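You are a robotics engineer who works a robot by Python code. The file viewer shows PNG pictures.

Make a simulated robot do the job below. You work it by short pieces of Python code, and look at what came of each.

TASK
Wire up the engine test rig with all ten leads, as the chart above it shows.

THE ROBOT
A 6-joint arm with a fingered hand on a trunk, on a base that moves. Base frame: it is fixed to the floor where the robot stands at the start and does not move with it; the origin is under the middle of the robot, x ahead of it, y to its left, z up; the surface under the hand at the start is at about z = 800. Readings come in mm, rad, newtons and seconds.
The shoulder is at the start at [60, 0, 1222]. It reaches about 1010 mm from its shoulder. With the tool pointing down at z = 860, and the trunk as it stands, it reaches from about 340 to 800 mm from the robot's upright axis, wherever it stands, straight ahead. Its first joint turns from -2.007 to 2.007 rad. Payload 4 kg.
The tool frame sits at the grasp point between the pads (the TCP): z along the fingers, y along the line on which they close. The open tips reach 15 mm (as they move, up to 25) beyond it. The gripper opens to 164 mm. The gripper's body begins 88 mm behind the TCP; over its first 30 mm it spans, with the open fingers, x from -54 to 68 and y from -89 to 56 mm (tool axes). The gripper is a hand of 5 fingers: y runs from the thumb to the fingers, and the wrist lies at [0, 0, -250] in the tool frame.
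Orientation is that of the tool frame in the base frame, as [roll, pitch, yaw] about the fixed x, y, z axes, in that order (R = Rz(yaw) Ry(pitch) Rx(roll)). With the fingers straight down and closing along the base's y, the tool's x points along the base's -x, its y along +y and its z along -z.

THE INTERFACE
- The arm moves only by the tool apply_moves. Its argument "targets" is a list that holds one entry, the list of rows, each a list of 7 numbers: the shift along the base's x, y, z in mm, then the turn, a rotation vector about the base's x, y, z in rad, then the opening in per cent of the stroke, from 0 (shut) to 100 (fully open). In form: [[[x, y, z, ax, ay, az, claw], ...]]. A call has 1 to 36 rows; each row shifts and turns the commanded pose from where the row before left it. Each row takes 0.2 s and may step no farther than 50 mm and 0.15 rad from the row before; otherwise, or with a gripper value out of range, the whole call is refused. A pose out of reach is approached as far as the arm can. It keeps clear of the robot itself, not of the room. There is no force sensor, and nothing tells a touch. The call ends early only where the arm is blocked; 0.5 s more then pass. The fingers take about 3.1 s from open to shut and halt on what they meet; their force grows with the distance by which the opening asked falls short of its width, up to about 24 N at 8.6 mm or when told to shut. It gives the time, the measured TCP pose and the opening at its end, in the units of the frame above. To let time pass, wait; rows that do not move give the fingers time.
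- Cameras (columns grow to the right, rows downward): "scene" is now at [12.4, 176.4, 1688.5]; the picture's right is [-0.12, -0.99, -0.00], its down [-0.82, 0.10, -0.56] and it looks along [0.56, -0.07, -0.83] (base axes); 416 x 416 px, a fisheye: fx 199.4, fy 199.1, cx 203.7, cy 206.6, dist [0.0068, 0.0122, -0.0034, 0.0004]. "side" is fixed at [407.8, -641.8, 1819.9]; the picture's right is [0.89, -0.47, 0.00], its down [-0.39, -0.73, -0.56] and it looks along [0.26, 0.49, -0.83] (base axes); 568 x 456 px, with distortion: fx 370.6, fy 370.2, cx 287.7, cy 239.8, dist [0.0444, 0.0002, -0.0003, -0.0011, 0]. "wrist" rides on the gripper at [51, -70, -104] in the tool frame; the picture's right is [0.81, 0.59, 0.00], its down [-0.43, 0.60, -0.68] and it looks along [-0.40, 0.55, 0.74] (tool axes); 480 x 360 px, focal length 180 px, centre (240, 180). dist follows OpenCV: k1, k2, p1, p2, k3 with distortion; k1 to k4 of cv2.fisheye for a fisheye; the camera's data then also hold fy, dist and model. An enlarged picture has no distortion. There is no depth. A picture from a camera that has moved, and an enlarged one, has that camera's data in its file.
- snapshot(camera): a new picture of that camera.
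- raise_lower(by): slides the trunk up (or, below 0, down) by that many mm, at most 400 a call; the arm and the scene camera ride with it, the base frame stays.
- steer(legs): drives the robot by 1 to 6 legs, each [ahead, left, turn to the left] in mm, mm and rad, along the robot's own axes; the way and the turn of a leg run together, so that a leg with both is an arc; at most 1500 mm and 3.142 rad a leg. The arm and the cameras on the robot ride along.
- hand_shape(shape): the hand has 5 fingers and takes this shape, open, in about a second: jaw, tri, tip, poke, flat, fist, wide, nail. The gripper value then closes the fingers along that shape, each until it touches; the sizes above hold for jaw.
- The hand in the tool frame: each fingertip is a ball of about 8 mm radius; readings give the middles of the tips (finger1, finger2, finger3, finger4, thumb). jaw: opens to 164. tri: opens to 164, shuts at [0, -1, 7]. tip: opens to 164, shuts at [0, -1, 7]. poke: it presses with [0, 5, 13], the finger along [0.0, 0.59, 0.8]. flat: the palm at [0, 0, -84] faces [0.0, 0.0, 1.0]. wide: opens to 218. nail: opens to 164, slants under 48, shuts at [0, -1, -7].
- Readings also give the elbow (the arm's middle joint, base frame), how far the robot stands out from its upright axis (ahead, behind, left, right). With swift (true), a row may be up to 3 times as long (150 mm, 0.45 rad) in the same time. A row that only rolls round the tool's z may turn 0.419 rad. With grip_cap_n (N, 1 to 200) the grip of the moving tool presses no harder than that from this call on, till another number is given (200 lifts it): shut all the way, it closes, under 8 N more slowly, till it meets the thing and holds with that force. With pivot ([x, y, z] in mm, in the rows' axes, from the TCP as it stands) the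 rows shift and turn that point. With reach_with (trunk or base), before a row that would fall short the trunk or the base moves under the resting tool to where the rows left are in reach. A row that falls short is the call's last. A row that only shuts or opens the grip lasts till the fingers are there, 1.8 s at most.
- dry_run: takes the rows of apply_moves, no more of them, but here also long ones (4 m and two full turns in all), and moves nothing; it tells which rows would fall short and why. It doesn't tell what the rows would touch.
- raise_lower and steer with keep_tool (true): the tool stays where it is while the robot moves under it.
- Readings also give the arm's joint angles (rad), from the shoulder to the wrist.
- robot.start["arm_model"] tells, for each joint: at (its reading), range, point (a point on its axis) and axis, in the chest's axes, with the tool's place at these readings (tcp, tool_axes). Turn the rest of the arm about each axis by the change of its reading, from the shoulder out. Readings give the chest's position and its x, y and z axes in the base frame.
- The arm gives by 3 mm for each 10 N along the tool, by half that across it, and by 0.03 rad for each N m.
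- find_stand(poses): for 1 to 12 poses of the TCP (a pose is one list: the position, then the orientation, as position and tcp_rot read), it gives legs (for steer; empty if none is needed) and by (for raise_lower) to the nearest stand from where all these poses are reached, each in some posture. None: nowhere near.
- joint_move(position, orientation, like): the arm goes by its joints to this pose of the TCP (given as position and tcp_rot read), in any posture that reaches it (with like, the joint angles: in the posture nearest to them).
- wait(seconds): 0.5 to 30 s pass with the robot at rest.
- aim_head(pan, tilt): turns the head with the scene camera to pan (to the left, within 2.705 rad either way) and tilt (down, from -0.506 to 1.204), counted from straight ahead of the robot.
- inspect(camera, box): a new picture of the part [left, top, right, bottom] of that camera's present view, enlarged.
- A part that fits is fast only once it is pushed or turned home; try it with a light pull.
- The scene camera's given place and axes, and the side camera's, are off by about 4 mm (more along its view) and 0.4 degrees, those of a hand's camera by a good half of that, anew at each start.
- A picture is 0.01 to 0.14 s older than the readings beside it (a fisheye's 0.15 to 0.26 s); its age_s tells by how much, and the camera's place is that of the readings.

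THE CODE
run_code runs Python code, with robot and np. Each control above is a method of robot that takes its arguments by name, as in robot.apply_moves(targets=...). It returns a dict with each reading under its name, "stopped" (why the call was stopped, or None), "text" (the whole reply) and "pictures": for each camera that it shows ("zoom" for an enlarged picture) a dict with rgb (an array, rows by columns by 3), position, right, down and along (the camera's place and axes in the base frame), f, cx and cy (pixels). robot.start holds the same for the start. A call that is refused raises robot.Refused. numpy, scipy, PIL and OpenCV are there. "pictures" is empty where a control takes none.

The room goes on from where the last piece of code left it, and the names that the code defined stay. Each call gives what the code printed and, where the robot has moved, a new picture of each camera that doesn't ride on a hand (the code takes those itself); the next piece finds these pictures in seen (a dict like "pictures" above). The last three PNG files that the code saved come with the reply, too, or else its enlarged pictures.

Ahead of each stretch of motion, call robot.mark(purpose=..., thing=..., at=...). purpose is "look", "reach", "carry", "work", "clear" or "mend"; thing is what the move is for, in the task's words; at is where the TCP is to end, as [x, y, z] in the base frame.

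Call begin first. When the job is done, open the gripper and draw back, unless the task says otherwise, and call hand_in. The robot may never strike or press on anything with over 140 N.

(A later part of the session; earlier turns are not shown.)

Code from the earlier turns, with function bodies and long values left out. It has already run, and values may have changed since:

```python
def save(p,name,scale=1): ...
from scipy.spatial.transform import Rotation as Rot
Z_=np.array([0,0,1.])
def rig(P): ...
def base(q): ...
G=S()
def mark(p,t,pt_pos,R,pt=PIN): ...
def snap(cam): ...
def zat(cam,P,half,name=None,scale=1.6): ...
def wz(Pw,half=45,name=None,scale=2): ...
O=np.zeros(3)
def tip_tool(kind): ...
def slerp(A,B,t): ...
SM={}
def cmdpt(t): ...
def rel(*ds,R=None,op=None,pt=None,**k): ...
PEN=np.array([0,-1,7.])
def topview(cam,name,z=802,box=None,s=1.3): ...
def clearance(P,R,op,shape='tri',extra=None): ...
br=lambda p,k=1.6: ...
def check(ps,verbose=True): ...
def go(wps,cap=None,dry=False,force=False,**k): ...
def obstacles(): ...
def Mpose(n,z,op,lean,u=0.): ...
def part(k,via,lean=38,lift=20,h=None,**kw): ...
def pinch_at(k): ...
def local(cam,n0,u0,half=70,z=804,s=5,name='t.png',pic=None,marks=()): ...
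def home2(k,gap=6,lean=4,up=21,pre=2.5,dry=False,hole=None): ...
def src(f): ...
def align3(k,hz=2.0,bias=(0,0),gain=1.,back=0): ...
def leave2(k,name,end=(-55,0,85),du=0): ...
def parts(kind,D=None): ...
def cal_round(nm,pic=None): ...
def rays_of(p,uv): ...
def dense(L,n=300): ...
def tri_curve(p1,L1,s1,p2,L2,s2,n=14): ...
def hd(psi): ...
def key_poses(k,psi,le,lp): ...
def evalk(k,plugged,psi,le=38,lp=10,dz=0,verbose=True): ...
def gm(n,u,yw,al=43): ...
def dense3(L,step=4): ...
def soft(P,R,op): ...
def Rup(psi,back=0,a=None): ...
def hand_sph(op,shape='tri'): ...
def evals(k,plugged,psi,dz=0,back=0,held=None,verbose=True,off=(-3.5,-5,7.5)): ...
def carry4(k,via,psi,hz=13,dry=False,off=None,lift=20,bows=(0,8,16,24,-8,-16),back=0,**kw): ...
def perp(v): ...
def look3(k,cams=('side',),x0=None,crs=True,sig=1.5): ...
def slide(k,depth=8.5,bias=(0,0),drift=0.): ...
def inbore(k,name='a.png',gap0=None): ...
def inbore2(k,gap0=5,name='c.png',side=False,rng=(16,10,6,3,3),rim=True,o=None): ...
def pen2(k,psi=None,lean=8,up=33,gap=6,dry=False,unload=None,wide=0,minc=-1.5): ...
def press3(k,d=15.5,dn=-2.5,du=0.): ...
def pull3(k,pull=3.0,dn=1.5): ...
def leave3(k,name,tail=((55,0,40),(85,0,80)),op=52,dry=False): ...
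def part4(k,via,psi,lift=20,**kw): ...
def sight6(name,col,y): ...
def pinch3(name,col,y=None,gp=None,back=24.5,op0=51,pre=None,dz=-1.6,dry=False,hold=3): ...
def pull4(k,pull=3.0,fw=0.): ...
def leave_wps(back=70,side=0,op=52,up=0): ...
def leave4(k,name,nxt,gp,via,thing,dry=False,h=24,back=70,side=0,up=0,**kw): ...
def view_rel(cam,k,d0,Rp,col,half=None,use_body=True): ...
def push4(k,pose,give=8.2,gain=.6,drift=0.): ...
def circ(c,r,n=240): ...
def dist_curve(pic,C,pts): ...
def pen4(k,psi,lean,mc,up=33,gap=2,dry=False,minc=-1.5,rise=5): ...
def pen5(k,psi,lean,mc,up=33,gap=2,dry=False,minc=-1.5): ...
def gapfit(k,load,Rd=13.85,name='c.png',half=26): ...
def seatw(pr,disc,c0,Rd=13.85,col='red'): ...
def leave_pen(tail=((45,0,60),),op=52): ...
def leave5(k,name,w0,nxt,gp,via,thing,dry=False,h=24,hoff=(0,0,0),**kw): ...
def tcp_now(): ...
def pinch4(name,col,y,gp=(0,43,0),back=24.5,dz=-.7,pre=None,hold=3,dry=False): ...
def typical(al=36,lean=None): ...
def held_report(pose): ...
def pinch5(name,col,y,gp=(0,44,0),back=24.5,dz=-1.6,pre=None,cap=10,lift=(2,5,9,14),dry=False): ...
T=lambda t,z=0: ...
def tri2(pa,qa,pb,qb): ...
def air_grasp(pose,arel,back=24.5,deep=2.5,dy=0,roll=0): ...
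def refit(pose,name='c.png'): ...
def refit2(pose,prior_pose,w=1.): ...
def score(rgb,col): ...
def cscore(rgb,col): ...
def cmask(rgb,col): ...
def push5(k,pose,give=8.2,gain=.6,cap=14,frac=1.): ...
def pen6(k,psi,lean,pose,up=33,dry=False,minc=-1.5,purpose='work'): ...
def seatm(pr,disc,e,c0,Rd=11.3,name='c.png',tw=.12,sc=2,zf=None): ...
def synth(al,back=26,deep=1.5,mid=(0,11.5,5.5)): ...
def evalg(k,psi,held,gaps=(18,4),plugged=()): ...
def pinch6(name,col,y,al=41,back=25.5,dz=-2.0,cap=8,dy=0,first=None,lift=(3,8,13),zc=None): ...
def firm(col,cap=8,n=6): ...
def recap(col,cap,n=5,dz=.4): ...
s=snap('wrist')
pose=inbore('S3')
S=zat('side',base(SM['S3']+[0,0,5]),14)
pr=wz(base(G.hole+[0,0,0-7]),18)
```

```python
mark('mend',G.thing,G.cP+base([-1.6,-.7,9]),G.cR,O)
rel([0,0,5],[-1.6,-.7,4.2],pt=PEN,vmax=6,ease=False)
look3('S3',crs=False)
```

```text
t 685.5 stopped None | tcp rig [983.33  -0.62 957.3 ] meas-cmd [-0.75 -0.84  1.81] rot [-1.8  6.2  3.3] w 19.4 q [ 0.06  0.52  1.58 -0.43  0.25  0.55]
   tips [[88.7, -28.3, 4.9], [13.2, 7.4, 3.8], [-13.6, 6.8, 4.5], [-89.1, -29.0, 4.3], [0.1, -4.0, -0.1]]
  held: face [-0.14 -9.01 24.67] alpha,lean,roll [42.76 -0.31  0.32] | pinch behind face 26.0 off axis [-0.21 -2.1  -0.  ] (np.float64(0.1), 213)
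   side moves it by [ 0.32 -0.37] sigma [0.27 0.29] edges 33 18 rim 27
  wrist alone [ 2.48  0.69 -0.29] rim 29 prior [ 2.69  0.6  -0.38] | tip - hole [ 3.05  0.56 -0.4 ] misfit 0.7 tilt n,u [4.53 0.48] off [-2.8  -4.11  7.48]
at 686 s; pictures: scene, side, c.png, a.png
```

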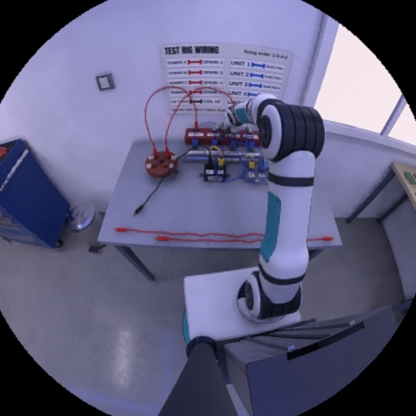

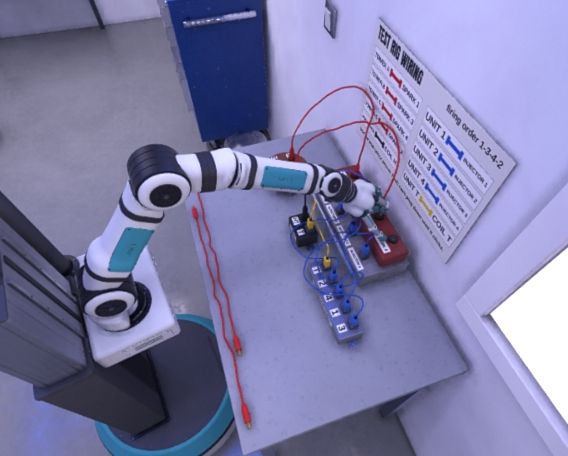

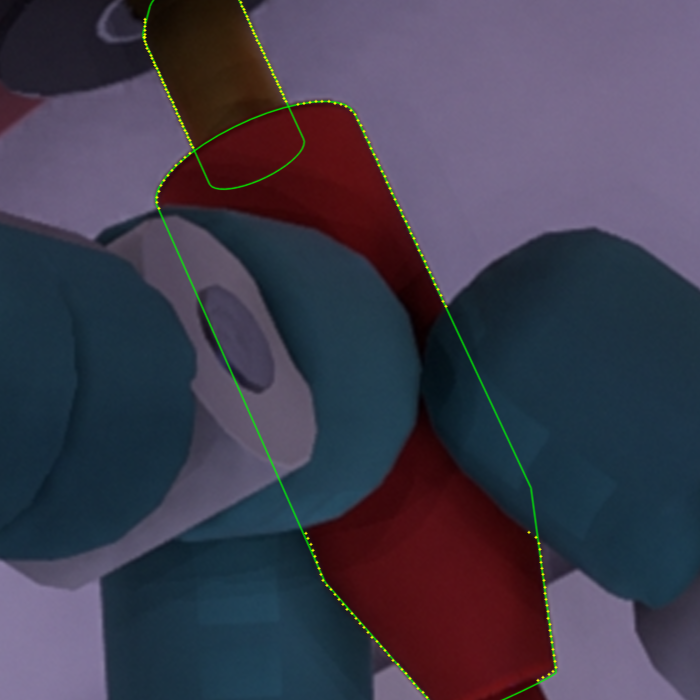

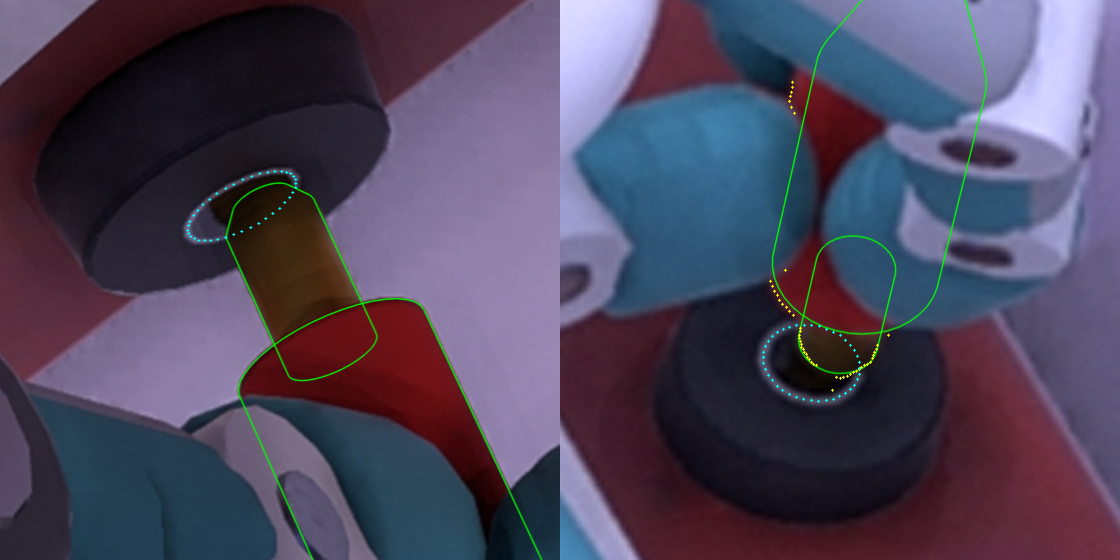

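```python
held_report(G.pose)
tt=tip_tool('round'); Rw=G.R@G.held[1]; w=np.cross(Rw[:,2],-Z_); R=Rot.from_rotvec(w*.8).as_matrix()@G.cR; p=G.cP+G.cR@cmdpt(tt)
go([(p+base([-.5,0,2.8]),slerp(G.cR,R,.4),G.open),(p+base([-2.6,-.4,3.2]),R,G.open)],pt=cmdpt(tt),vmax=4,ease=False)
look3('S3',crs=False); held_report(G.pose)
```

```text
face [996.08  -0.27 932.13] tips in plug [array([ 13.2,  -2.2, -26.5]), array([-13.6,  -2. , -25.5]), array([  0. , -13.1, -21.6])]
t 686.5 stopped None | tcp rig [981.29  -2.46 960.3 ] meas-cmd [-2.63 -2.54  0.86] rot [1.4 6.4 3.3] w 16.5 q [ 0.06  0.52  1.53 -0.3   0.35  0.4 ]
   tips [[88.7, -28.3, 4.9], [12.9, 4.9, 4.7], [-13.6, 6.8, 4.5], [-89.1, -29.0, 4.3], [1.0, -4.3, 0.5]]
  held: face [-0.2  -9.03 25.57] alpha,lean,roll [42.4  -0.48  0.34] | pinch behind face 25.5 off axis [-0.38 -3.15  0.  ] (np.float64(0.12), 229)
   side moves it by [-0.42 -0.18] sigma [0.28 0.27] edges 41 17 rim 30
  wrist alone [ 0.91 -0.9   2.51] rim 33 prior [ 0.89 -0.9   2.52] | tip - hole [ 0.54 -0.68  2.77] misfit 0.3 tilt n,u [1.25 0.07] off [-2.21 -3.3   6.84]
  face [995.01  -0.6  934.7 ] tips in plug [array([ 12.9,  -3.9, -24.9]), array([-13.6,  -2.4, -26.1]), array([  0.9, -13.4, -21.7])]
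at 687 s; pictures: scene, side, c.png, a.png
```

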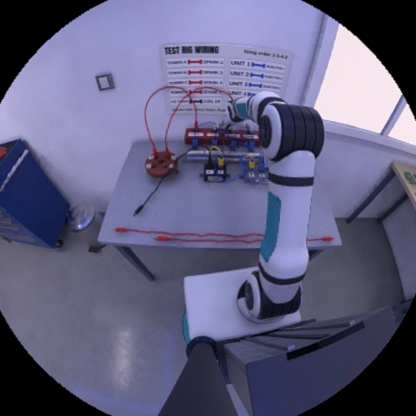

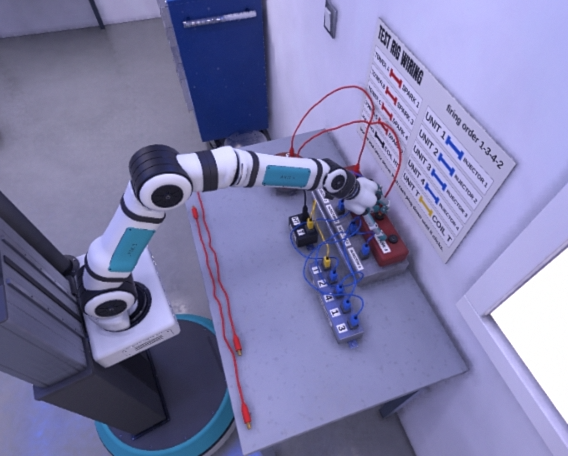

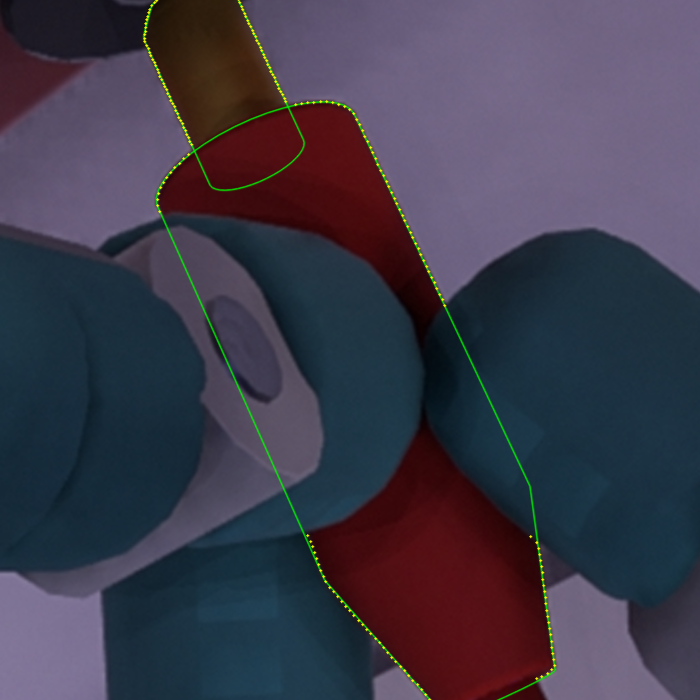

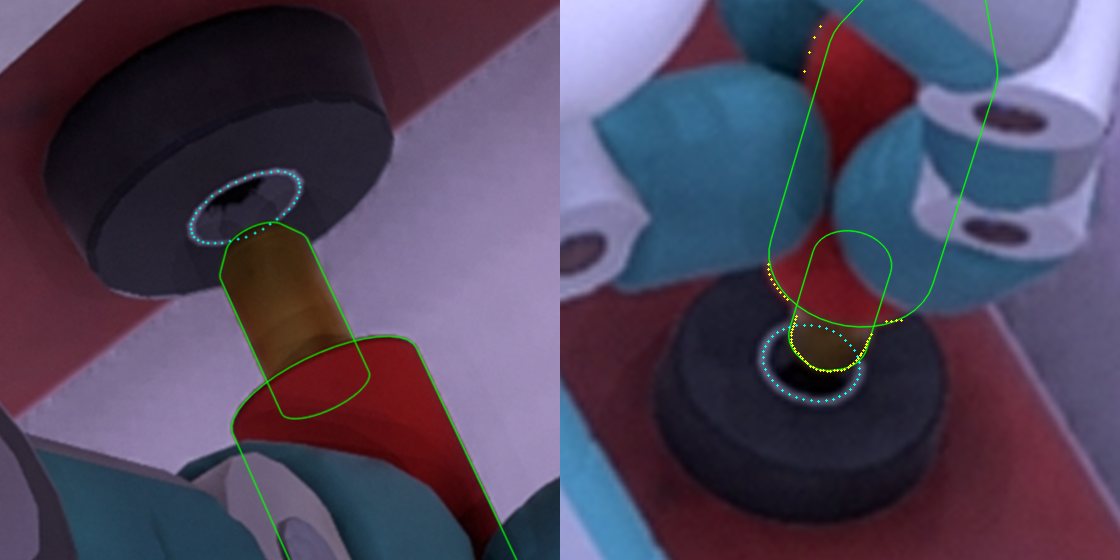

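```python
slide('S3',4.5,bias=(-.4,-.2),drift=0); G.mc0=1.0
pose=inbore('S3'); held_report(pose)
S=zat('side',base(SM['S3']+[0,0,5]),14); save(br(S,1.7),'s.png',1.3)
```

```text
t 687.4 stopped None | tcp rig [981.2   -1.87 955.3 ] meas-cmd [-1.78 -2.42  3.12] rot [1.2 4.4 3.2] w 16.5 q [ 0.06  0.53  1.53 -0.31  0.33  0.42]
   tips [[88.7, -28.3, 4.9], [12.9, 4.9, 4.7], [-13.5, 6.5, 4.4], [-89.1, -29.0, 4.3], [1.0, -4.3, 0.5]]
  down 5.0 load 1.8
  held: face [-0.03 -9.18 25.24] alpha,lean,roll [43.25 -0.06  0.42] | pinch behind face 25.3 off axis [-0.32 -3.34  0.  ] (np.float64(0.15), 185)
  load 2.1 gap about 12.6 face-hole [-1.   -0.03] tilt n,u [0.54 0.53] meas-cmd [-1.78 -2.42  3.12]
  face [993.79   0.07 927.6 ] tips in plug [array([ 12.9,  -3.9, -24.6]), array([-13.5,  -2.8, -25.9]), array([  0.9, -13.4, -21.4])]
at 687 s; pictures: scene, side, c.png, a.png, s.png
```

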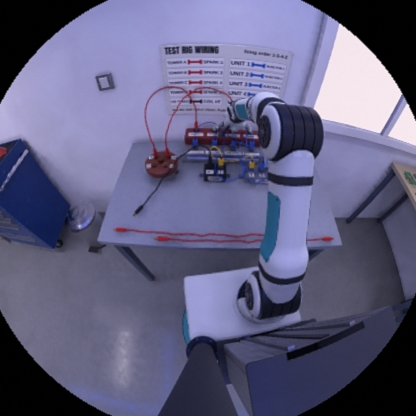

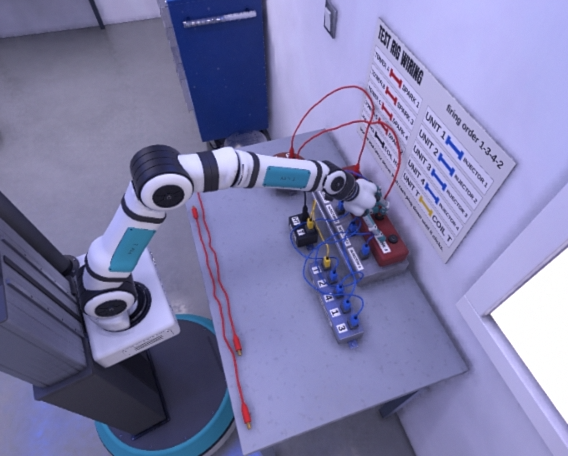

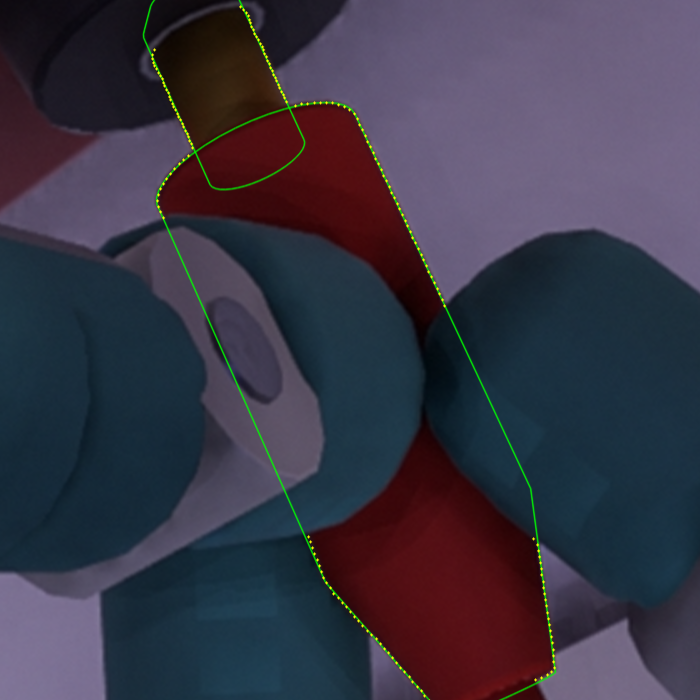

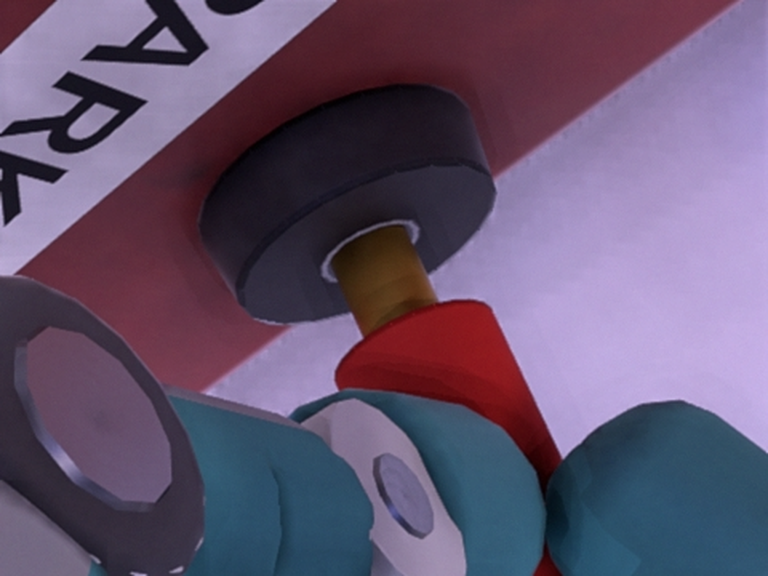

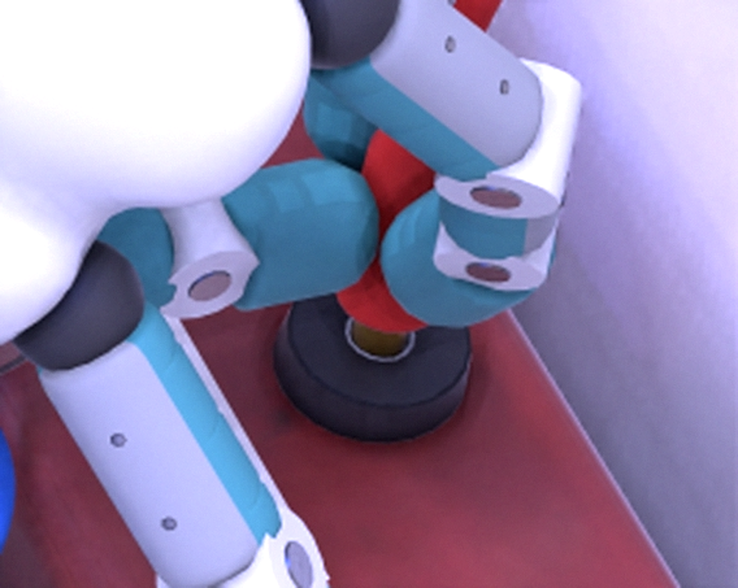

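```python
for g in (6,4,2,0,-2): print(g,end=' '); evalg('S3',-4,G.held,gaps=(g,))
print(G.tips)
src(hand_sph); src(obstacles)
```

```text
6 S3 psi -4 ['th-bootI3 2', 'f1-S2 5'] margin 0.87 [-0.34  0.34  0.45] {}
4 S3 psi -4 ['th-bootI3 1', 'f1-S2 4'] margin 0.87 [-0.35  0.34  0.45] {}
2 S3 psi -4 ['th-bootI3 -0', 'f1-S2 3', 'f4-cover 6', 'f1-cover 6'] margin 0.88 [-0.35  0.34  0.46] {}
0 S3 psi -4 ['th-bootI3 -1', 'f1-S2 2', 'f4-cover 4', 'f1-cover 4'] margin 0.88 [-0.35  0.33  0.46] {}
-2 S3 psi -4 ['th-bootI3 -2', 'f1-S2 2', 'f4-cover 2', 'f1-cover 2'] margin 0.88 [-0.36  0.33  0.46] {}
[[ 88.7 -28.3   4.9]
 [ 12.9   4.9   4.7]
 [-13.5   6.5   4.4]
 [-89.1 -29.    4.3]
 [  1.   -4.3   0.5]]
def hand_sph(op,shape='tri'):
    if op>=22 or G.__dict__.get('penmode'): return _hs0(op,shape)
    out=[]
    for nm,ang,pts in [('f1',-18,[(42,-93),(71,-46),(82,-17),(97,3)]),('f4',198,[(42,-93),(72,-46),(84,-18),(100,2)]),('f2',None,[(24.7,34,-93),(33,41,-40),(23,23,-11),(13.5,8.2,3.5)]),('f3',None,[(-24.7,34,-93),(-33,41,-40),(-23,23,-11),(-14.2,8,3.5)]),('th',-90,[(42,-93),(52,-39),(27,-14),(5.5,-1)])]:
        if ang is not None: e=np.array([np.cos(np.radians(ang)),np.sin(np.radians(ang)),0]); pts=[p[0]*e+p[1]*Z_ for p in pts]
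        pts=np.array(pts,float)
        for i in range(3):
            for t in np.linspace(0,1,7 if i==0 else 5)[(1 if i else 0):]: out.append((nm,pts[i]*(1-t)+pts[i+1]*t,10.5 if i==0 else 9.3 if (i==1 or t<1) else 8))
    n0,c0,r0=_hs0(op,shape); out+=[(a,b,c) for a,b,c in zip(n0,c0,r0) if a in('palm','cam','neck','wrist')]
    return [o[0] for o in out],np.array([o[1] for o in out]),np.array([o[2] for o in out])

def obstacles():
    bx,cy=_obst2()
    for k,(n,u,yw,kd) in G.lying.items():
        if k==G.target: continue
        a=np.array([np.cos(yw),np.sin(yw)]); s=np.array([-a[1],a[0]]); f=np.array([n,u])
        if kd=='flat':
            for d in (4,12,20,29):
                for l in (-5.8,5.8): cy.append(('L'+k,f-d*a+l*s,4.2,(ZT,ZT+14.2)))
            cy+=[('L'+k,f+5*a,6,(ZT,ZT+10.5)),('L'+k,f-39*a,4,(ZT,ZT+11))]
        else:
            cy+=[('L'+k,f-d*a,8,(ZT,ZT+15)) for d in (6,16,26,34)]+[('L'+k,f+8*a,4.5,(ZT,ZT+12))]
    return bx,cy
at 687 s; pictures: none, as the robot has not moved
```

```python
z0=G.P[2]; mark('work',G.thing,G.cP-[0,0,10.5],G.cR,O)
rel([.3,0,-3.3],[.2,0,-3.3],[0,0,-3.3],pt=PEN,vmax=3.9,ease=False); print('went down',z0-G.P[2])
pose=inbore('S3'); held_report(pose)
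S=zat('side',base(SM['S3']+[0,0,5]),14); save(br(S,1.7),'s.png',1.3)
```

```text
t 688.3 stopped None | tcp rig [982.02  -1.94 948.4 ] meas-cmd [-1.45 -2.5   6.12] rot [ 2.8 -1.7  3.2] w 15.9 q [ 0.06  0.54  1.54 -0.33  0.31  0.44]
   tips [[88.7, -28.3, 4.9], [12.6, 6.8, 4.5], [-13.5, 6.5, 4.4], [-89.1, -29.0, 4.3], [0.4, -3.5, -0.6]]
went down 6.899999999999977
  held: face [-0.17 -8.52 25.19] alpha,lean,roll [42.5  -0.67  0.26] | pinch behind face 25.5 off axis [-0.59 -2.83  0.  ] (np.float64(0.14), 145)
  load 5.1 gap about 6.2 face-hole [ 0.08 -0.17] tilt n,u [ 1.59 -0.03] meas-cmd [-1.45 -2.5   6.12]
  face [994.87  -0.07 918.26] tips in plug [array([ 12.5,  -2.7, -25.8]), array([-13.6,  -2.9, -25.3]), array([  0.2, -13.7, -22.4])]
at 688 s; pictures: scene, side, c.png, a.png, s.png
```

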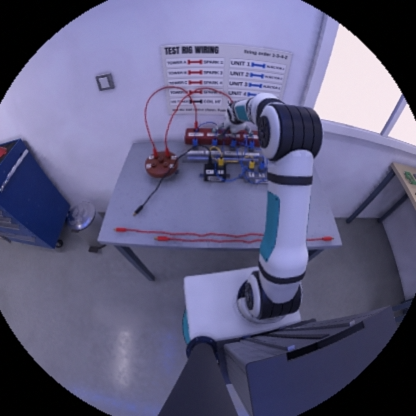

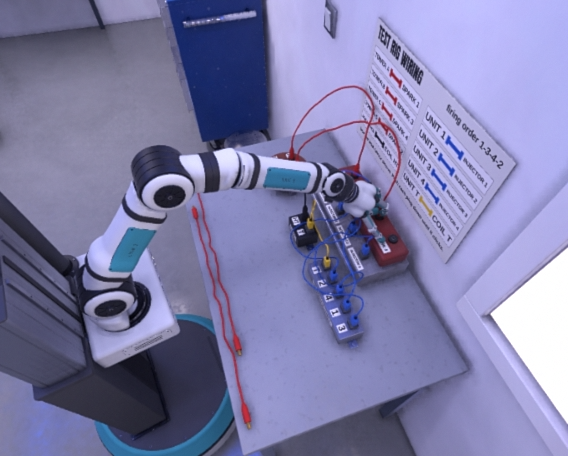

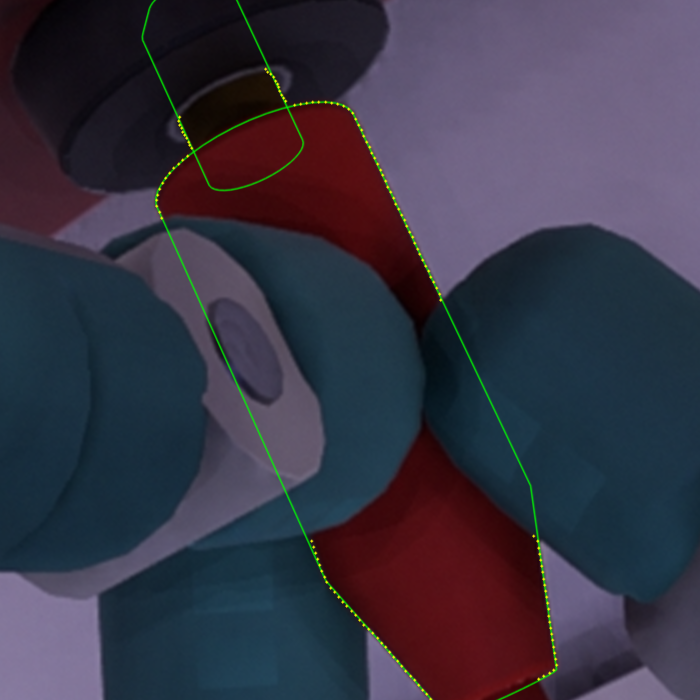

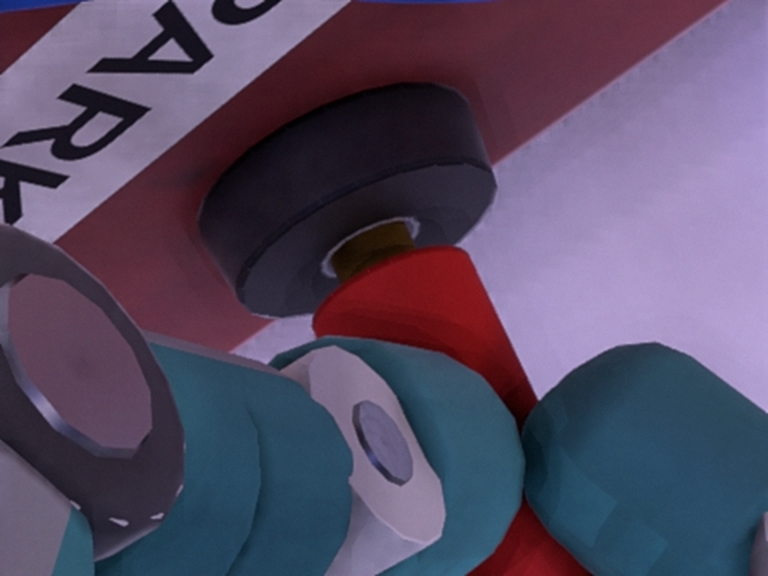

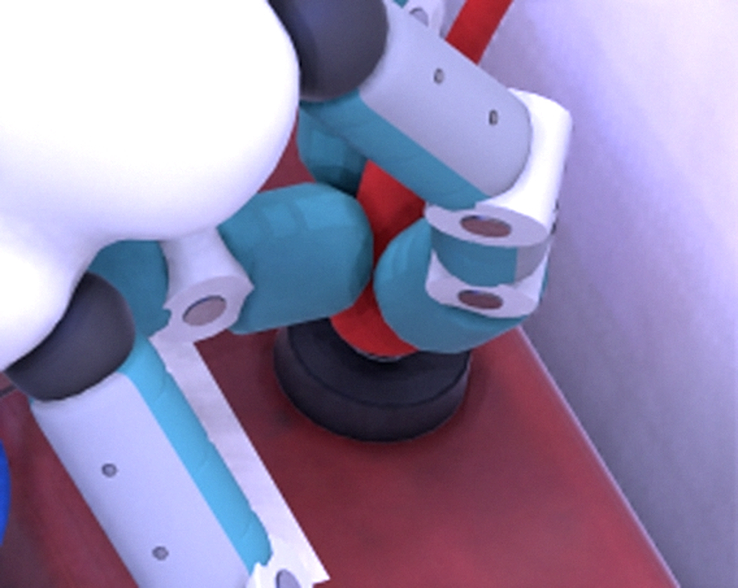

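```python
pose=push4('S3',pose,give=8.6); held_report(pose)
S=zat('side',base(SM['S3']+[0,0,5]),22); save(br(S,1.7),'s.png',1.3)
```

```text
t 689.3 stopped None | tcp rig [981.62  -0.69 941.3 ] meas-cmd [-2.25 -1.24  8.74] rot [-7.4 -4.   5.2] w 15.9 q [ 0.06  0.55  1.54 -0.37  0.3   0.47]
   tips [[89.1, -29.0, 5.1], [12.6, 6.8, 4.5], [-13.5, 6.5, 4.4], [-89.2, -28.0, 6.2], [0.4, -3.5, -0.6]]
  asked 9.7 went down 7.1
  held: face [-0.05 -8.64 24.42] alpha,lean,roll [45.82  0.01  0.18] | pinch behind face 24.9 off axis [-0.41 -3.67 -0.  ] (np.float64(0.12), 118)
  load 7.7 gap about -0.4 face-hole [-0.08 -0.23] tilt n,u [-1.54  0.28] meas-cmd [-2.25 -1.24  8.74]
  face [994.72  -0.14 909.04] tips in plug [array([ 12.6,  -3.6, -25. ]), array([-13.5,  -3.8, -24.8]), array([  0.4, -14.4, -21.1])]
at 689 s; pictures: scene, side, c.png, a.png, s.png
```

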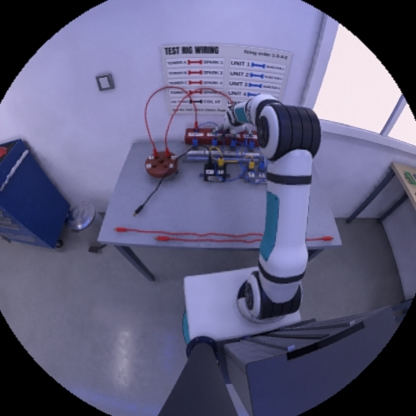

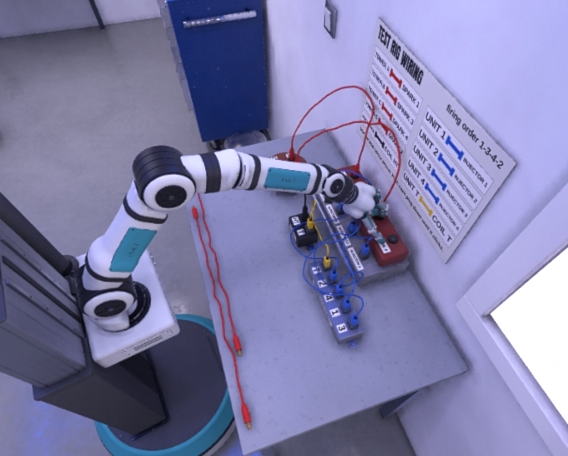

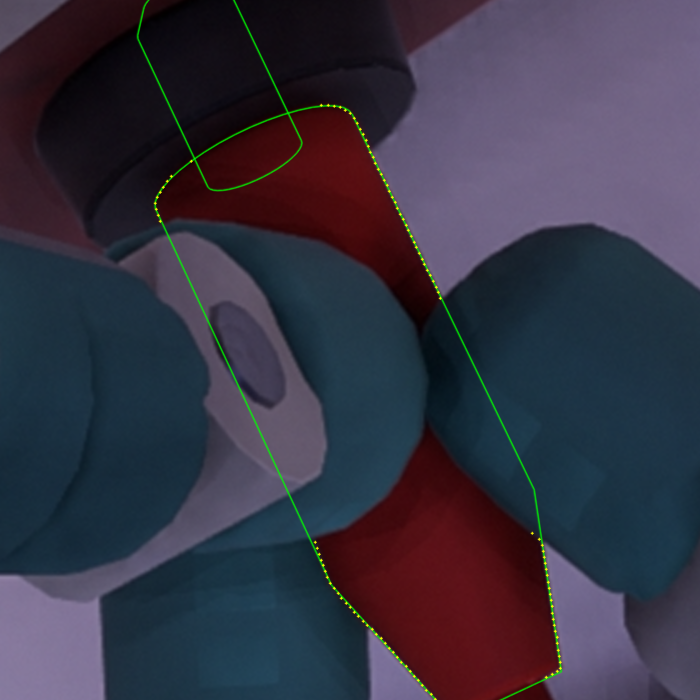

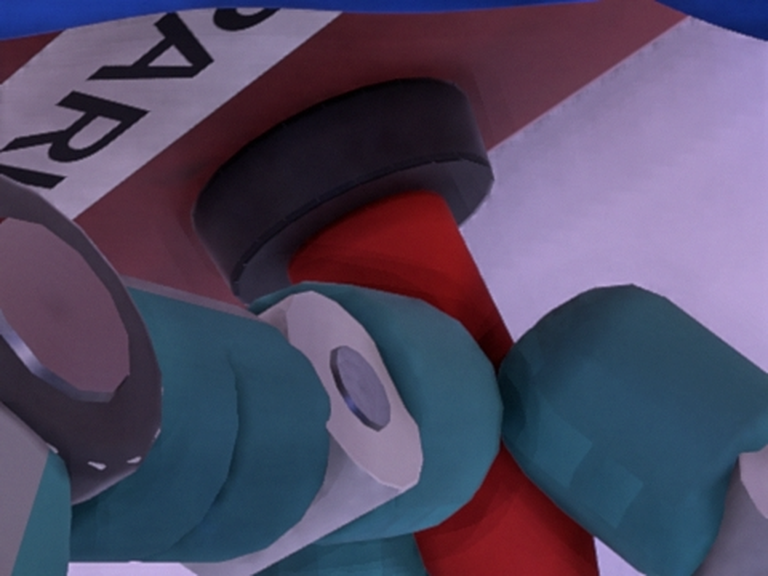

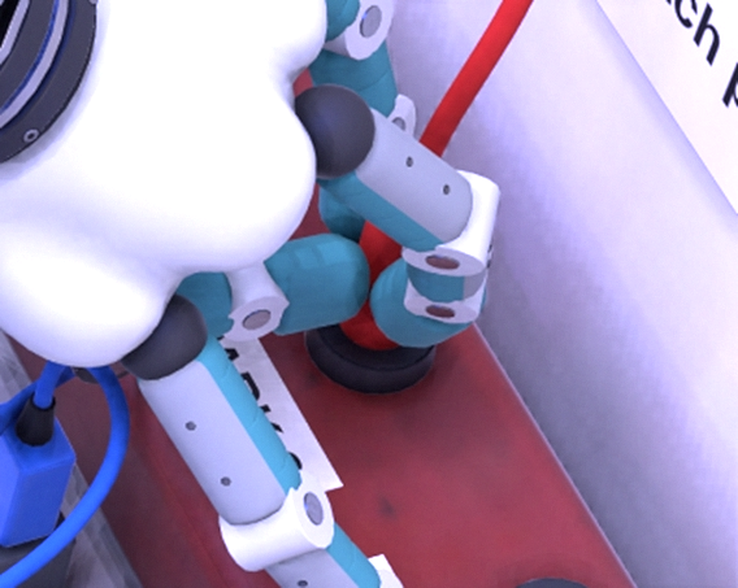

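```python
mark('work',G.thing,G.cP+[0,0,8],G.cR,O)
pull4('S3')
```

```text
t 690.0 stopped None | tcp rig [982.74  -0.72 942.5 ] meas-cmd [-1.14 -1.26 -0.8 ] rot [-5.5  8.9  5.2] w 15.4 q [ 0.06  0.55  1.54 -0.34  0.32  0.44]
   tips [[89.4, -28.7, 4.9], [12.5, 6.5, 4.5], [-13.5, 6.5, 4.4], [-88.8, -28.8, 5.7], [-0.4, -2.6, 0.0]]
  came up 1.2, pull 1.8
  held: face [-0.08 -9.38 25.38] alpha,lean,roll [45.87  0.16  0.27] | pinch behind face 26.0 off axis [-0.37 -3.96  0.  ] (np.float64(0.15), 124)
  load -1.8 gap about -0.5 face-hole [-0.26 -0.22] tilt n,u [-2.32  0.54] meas-cmd [-1.14 -1.26 -0.8 ]
at 690 s; pictures: scene, side, c.png, a.png, s.png
```

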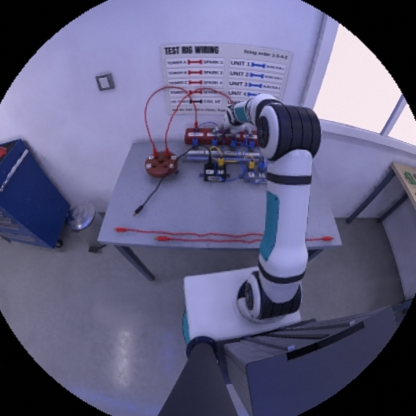

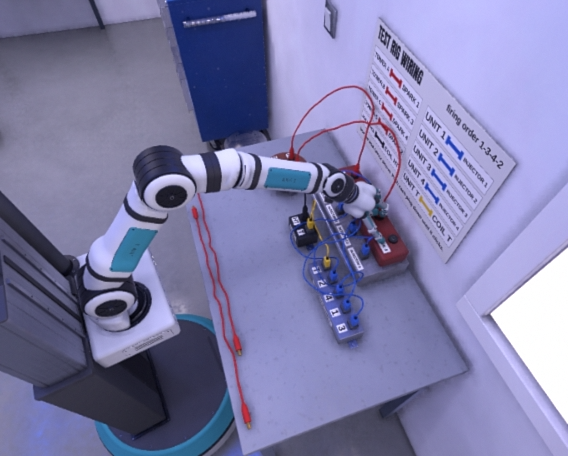

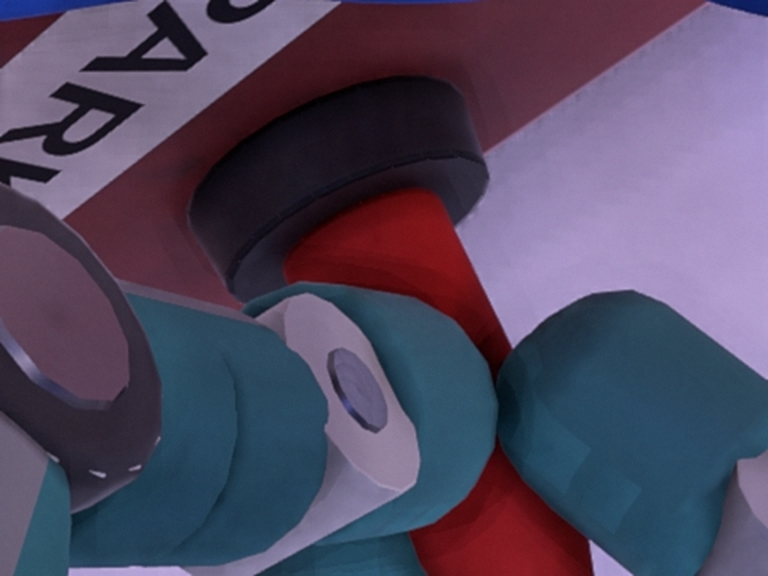

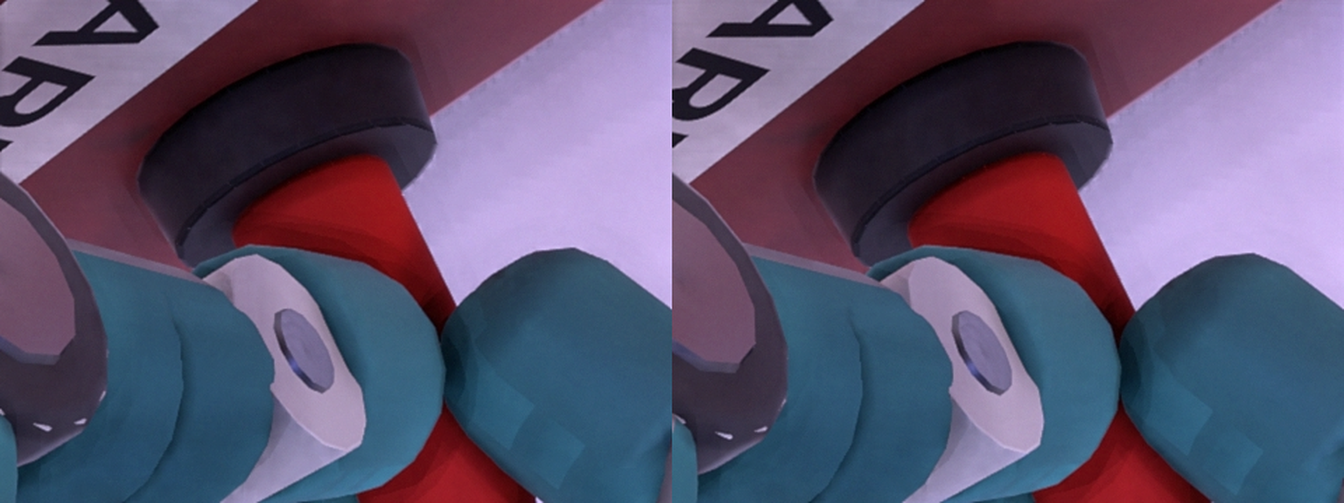

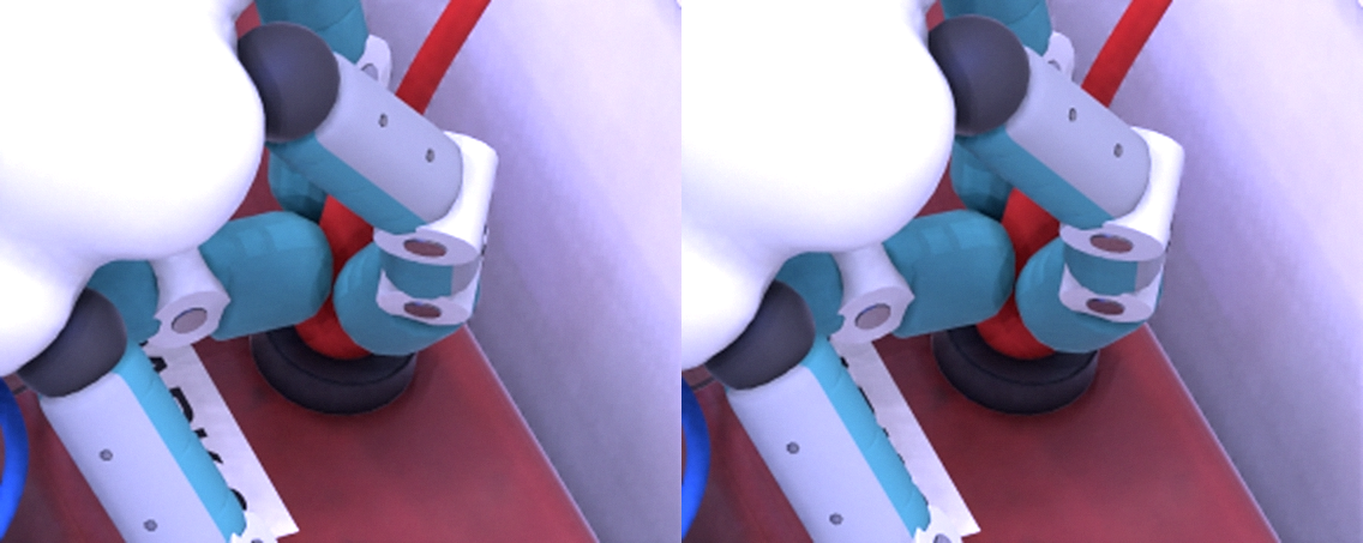

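```python
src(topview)
S=zat('side',base([590,380,808]),110); save(br(S,1.3),'s.png',1.4)
S=zat('scene',base([590,380,808]),130); save(br(S,1.3),'a.png',1.4)
s=snap('side'); save(s['rgb'],'w.png',2)
```

```text
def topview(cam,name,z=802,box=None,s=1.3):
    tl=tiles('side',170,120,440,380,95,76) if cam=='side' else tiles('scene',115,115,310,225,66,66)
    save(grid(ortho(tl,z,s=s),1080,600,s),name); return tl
at 690 s; pictures: s.png, a.png, w.png
```

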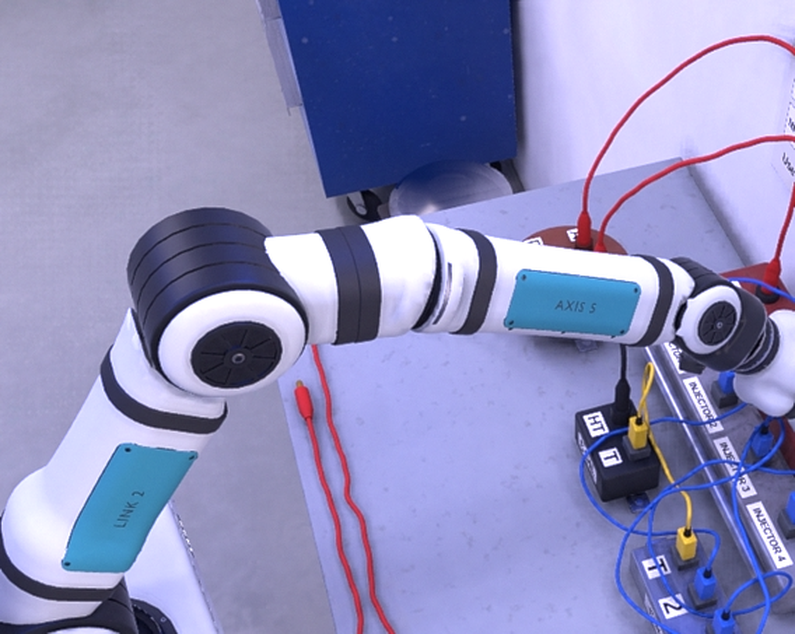

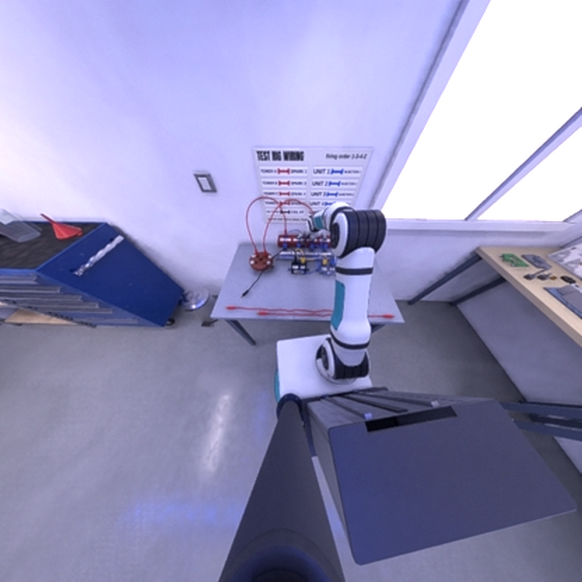

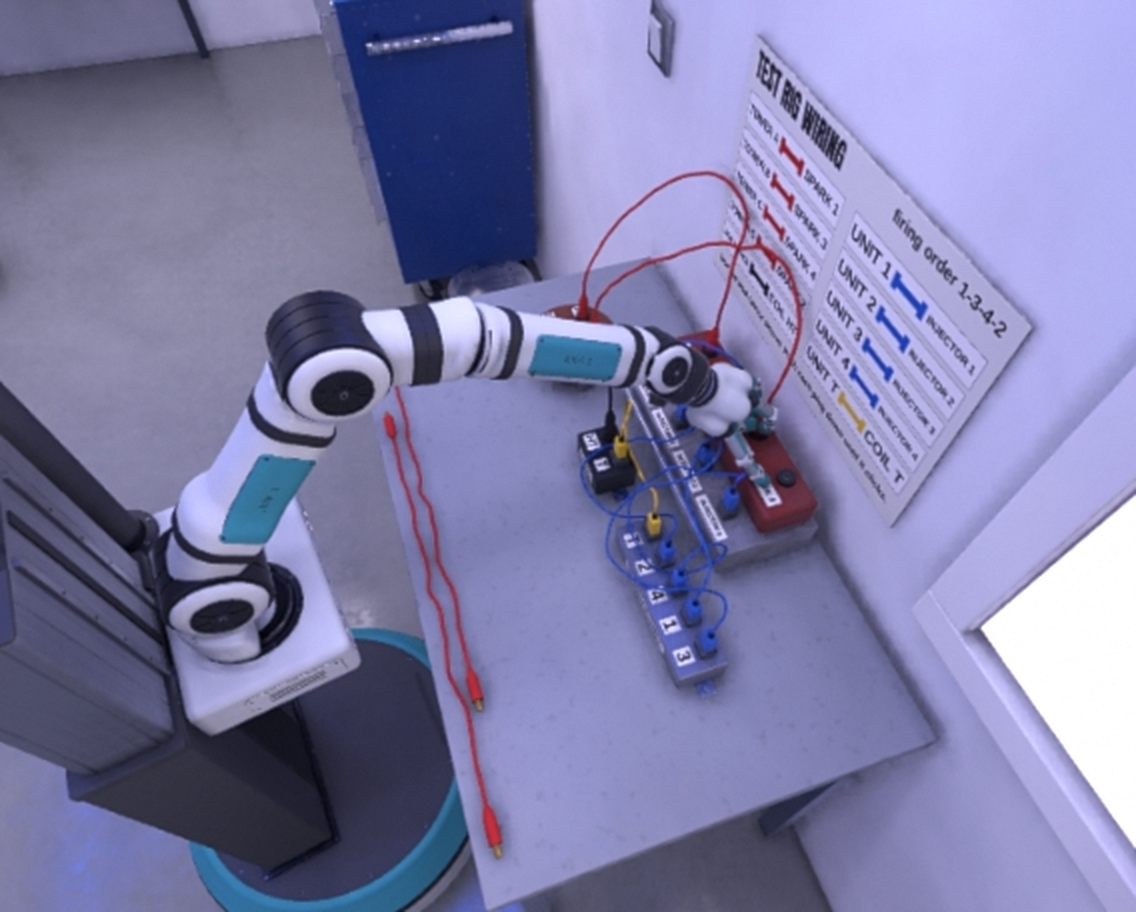

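```python
tl=topview('scene','a.png',z=808)
S=robot.inspect(camera='scene',box=[110,150,200,240])['pictures']['zoom']; save(br(S,1.3),'s.png',1.6)
dzs=(0,35,80,125,170,220)
for yw in (148,138,128,118):
    for al in (43,50): gm(565,415,yw,al)
for psi in (-15,0,10):
    for dz in (0,80,170): evals('M',[],psi,dz=dz,held=synth(43))
```

```text
(565, 415, 148, 43) 0.05(1.36) 0.09(1.32) 0.14(1.28) 0.17(1.24) 0.21(1.21) 0.23(1.18)
(565, 415, 148, 50) 0.14(1.27) 0.19(1.23) 0.24(1.17) 0.28(1.13) 0.32(1.09) 0.35(1.06)
(565, 415, 138, 43) 0.18(1.23) 0.22(1.19) 0.26(1.15) 0.30(1.12) 0.33(1.09) 0.35(1.06)
(565, 415, 138, 50) 0.27(1.15) 0.31(1.11) 0.36(1.06) 0.40(1.01) 0.44(0.98) 0.47(0.95)
(565, 415, 128, 43) 0.31(1.10) 0.35(1.07) 0.38(1.03) 0.42(1.00) 0.44(0.97) 0.46(0.95)
(565, 415, 128, 50) 0.39(1.02) 0.43(0.98) 0.48(0.94) 0.52(0.90) 0.55(0.87) 0.58(0.84)
(565, 415, 118, 43) 0.44(0.97) 0.47(0.94) 0.50(0.91) 0.53(0.89) 0.55(0.87) 0.56(0.85)
(565, 415, 118, 50) 0.52(0.90) 0.55(0.86) 0.59(0.82) 0.63(0.79) 0.65(0.76) 0.67(0.74)
M [] psi -15 [] margin 0.57 [-0.95  0.82  1.69] {}
M [] psi -15 [] margin 0.65 [-1.07  0.75  1.86] {}
M [] psi -15 [] margin 0.71 [-1.22  0.69  2.05] {}
M [] psi 0 [] margin 0.78 [-1.02  0.58  1.54] {}
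M [] psi 0 [] margin 0.83 [-1.25  0.51  1.81] {}
M [] psi 0 [] margin 0.84 [-1.52  0.49  2.12] {}
M [] psi 10 [] margin 0.74 [-1.03  0.42  1.4 ] {'th-blk': -1}
M [] psi 10 [] margin 0.75 [-1.4   0.36  1.79] {'th-blk': -1}
M [] psi 10 [] margin 0.77 [-1.81  0.37  2.24] {'th-blk': -1}
at 690 s; pictures: a.png, s.png
```

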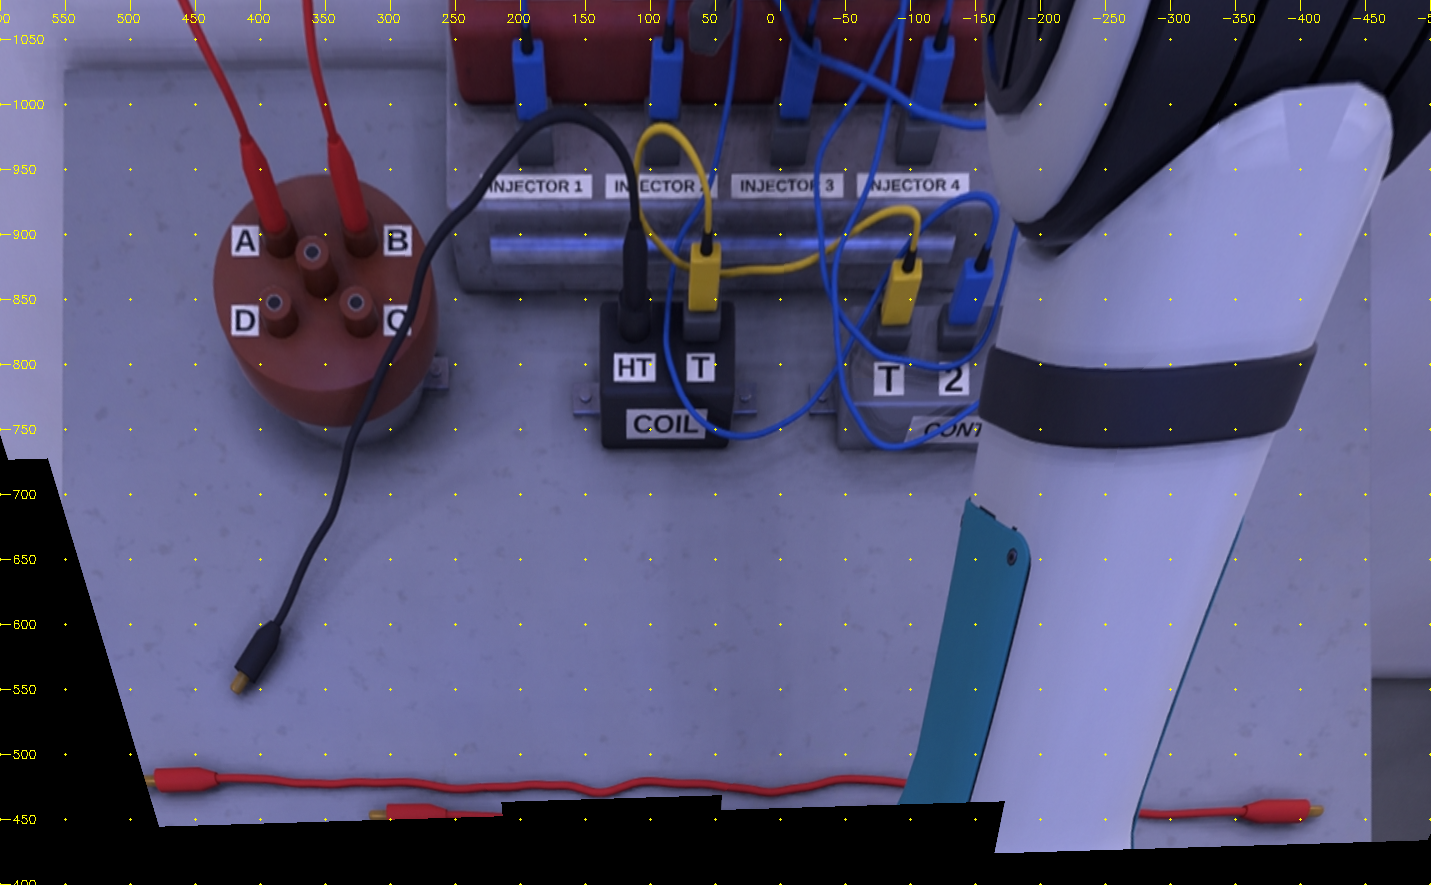

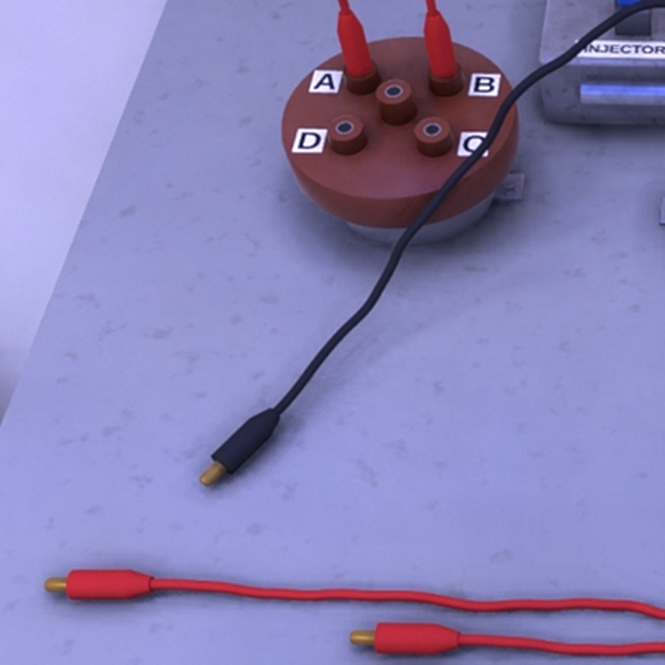

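```python
G.plugged['S3']='r2R'
def leave_up(op=52,end=(45,0,62)):
    R0=G.cR; p=G.cP+[0,0,np.clip((G.P-G.cP)[2]-G.mc0,-3,3)*.8]; h=rig(G.h); sd=np.array([h[1],-h[0],0]); v=lambda d,s,z:base(h*d+sd*s+[0,0,z])
    return [(p+v(0,0,.5),R0,14),(p+v(1,0,3),R0,23),(p+v(4,0,10),R0,32),(p+v(11,0,22),R0,42),(p+v(25,0,41),R0,op),(p+v(*end),R0,op)]
w0=leave_up()
for P,R,o in w0:
    c=clearance(P,R,max(o,14)); print(o,rig(P),['%s-%s %.0f'%(*a,b) for a,b in sorted(c.items(),key=lambda a:a[1])[:5] if b<6],soft(P,R,o))
print(check([(w[0],w[1]) for w in w0]))
```

```text
14 [983.88   0.55 942.36] ['f2-plugS3 -3', 'th-bootI3 -2', 'f3-plugS3 -1', 'th-plugS3 -0', 'f2-bootS3 1'] {}
23 [982.88   0.62 944.86] ['f2-plugS3 -5', 'f3-plugS3 -4', 'th-bootI3 -3', 'f2-bootS3 -1', 'f3-bootS3 -1'] {}
32 [979.89   0.83 951.86] ['f2-plugS3 1', 'f3-plugS3 1', 'f2-bootS3 1', 'th-bootI3 2', 'f3-bootS3 2'] {}
42 [972.9    1.31 963.86] ['f2-bootS3 6'] {}
52 [958.94   2.29 982.86] [] {}
52 [ 938.99    3.69 1003.86] [] {}
  rows 6 q end [ 0.04  0.37  1.65 -0.32  0.38  0.44] min|J6| 0.31 max step 0.07
[[ 0.06  0.55  1.54 -0.36  0.31  0.47]
 [ 0.06  0.55  1.54 -0.36  0.31  0.47]
 [ 0.06  0.53  1.54 -0.35  0.32  0.46]
 [ 0.05  0.5   1.56 -0.34  0.33  0.45]
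 [ 0.05  0.44  1.6  -0.33  0.36  0.44]
 [ 0.04  0.37  1.65 -0.32  0.38  0.44]]
at 690 s; pictures: none, as the robot has not moved
```

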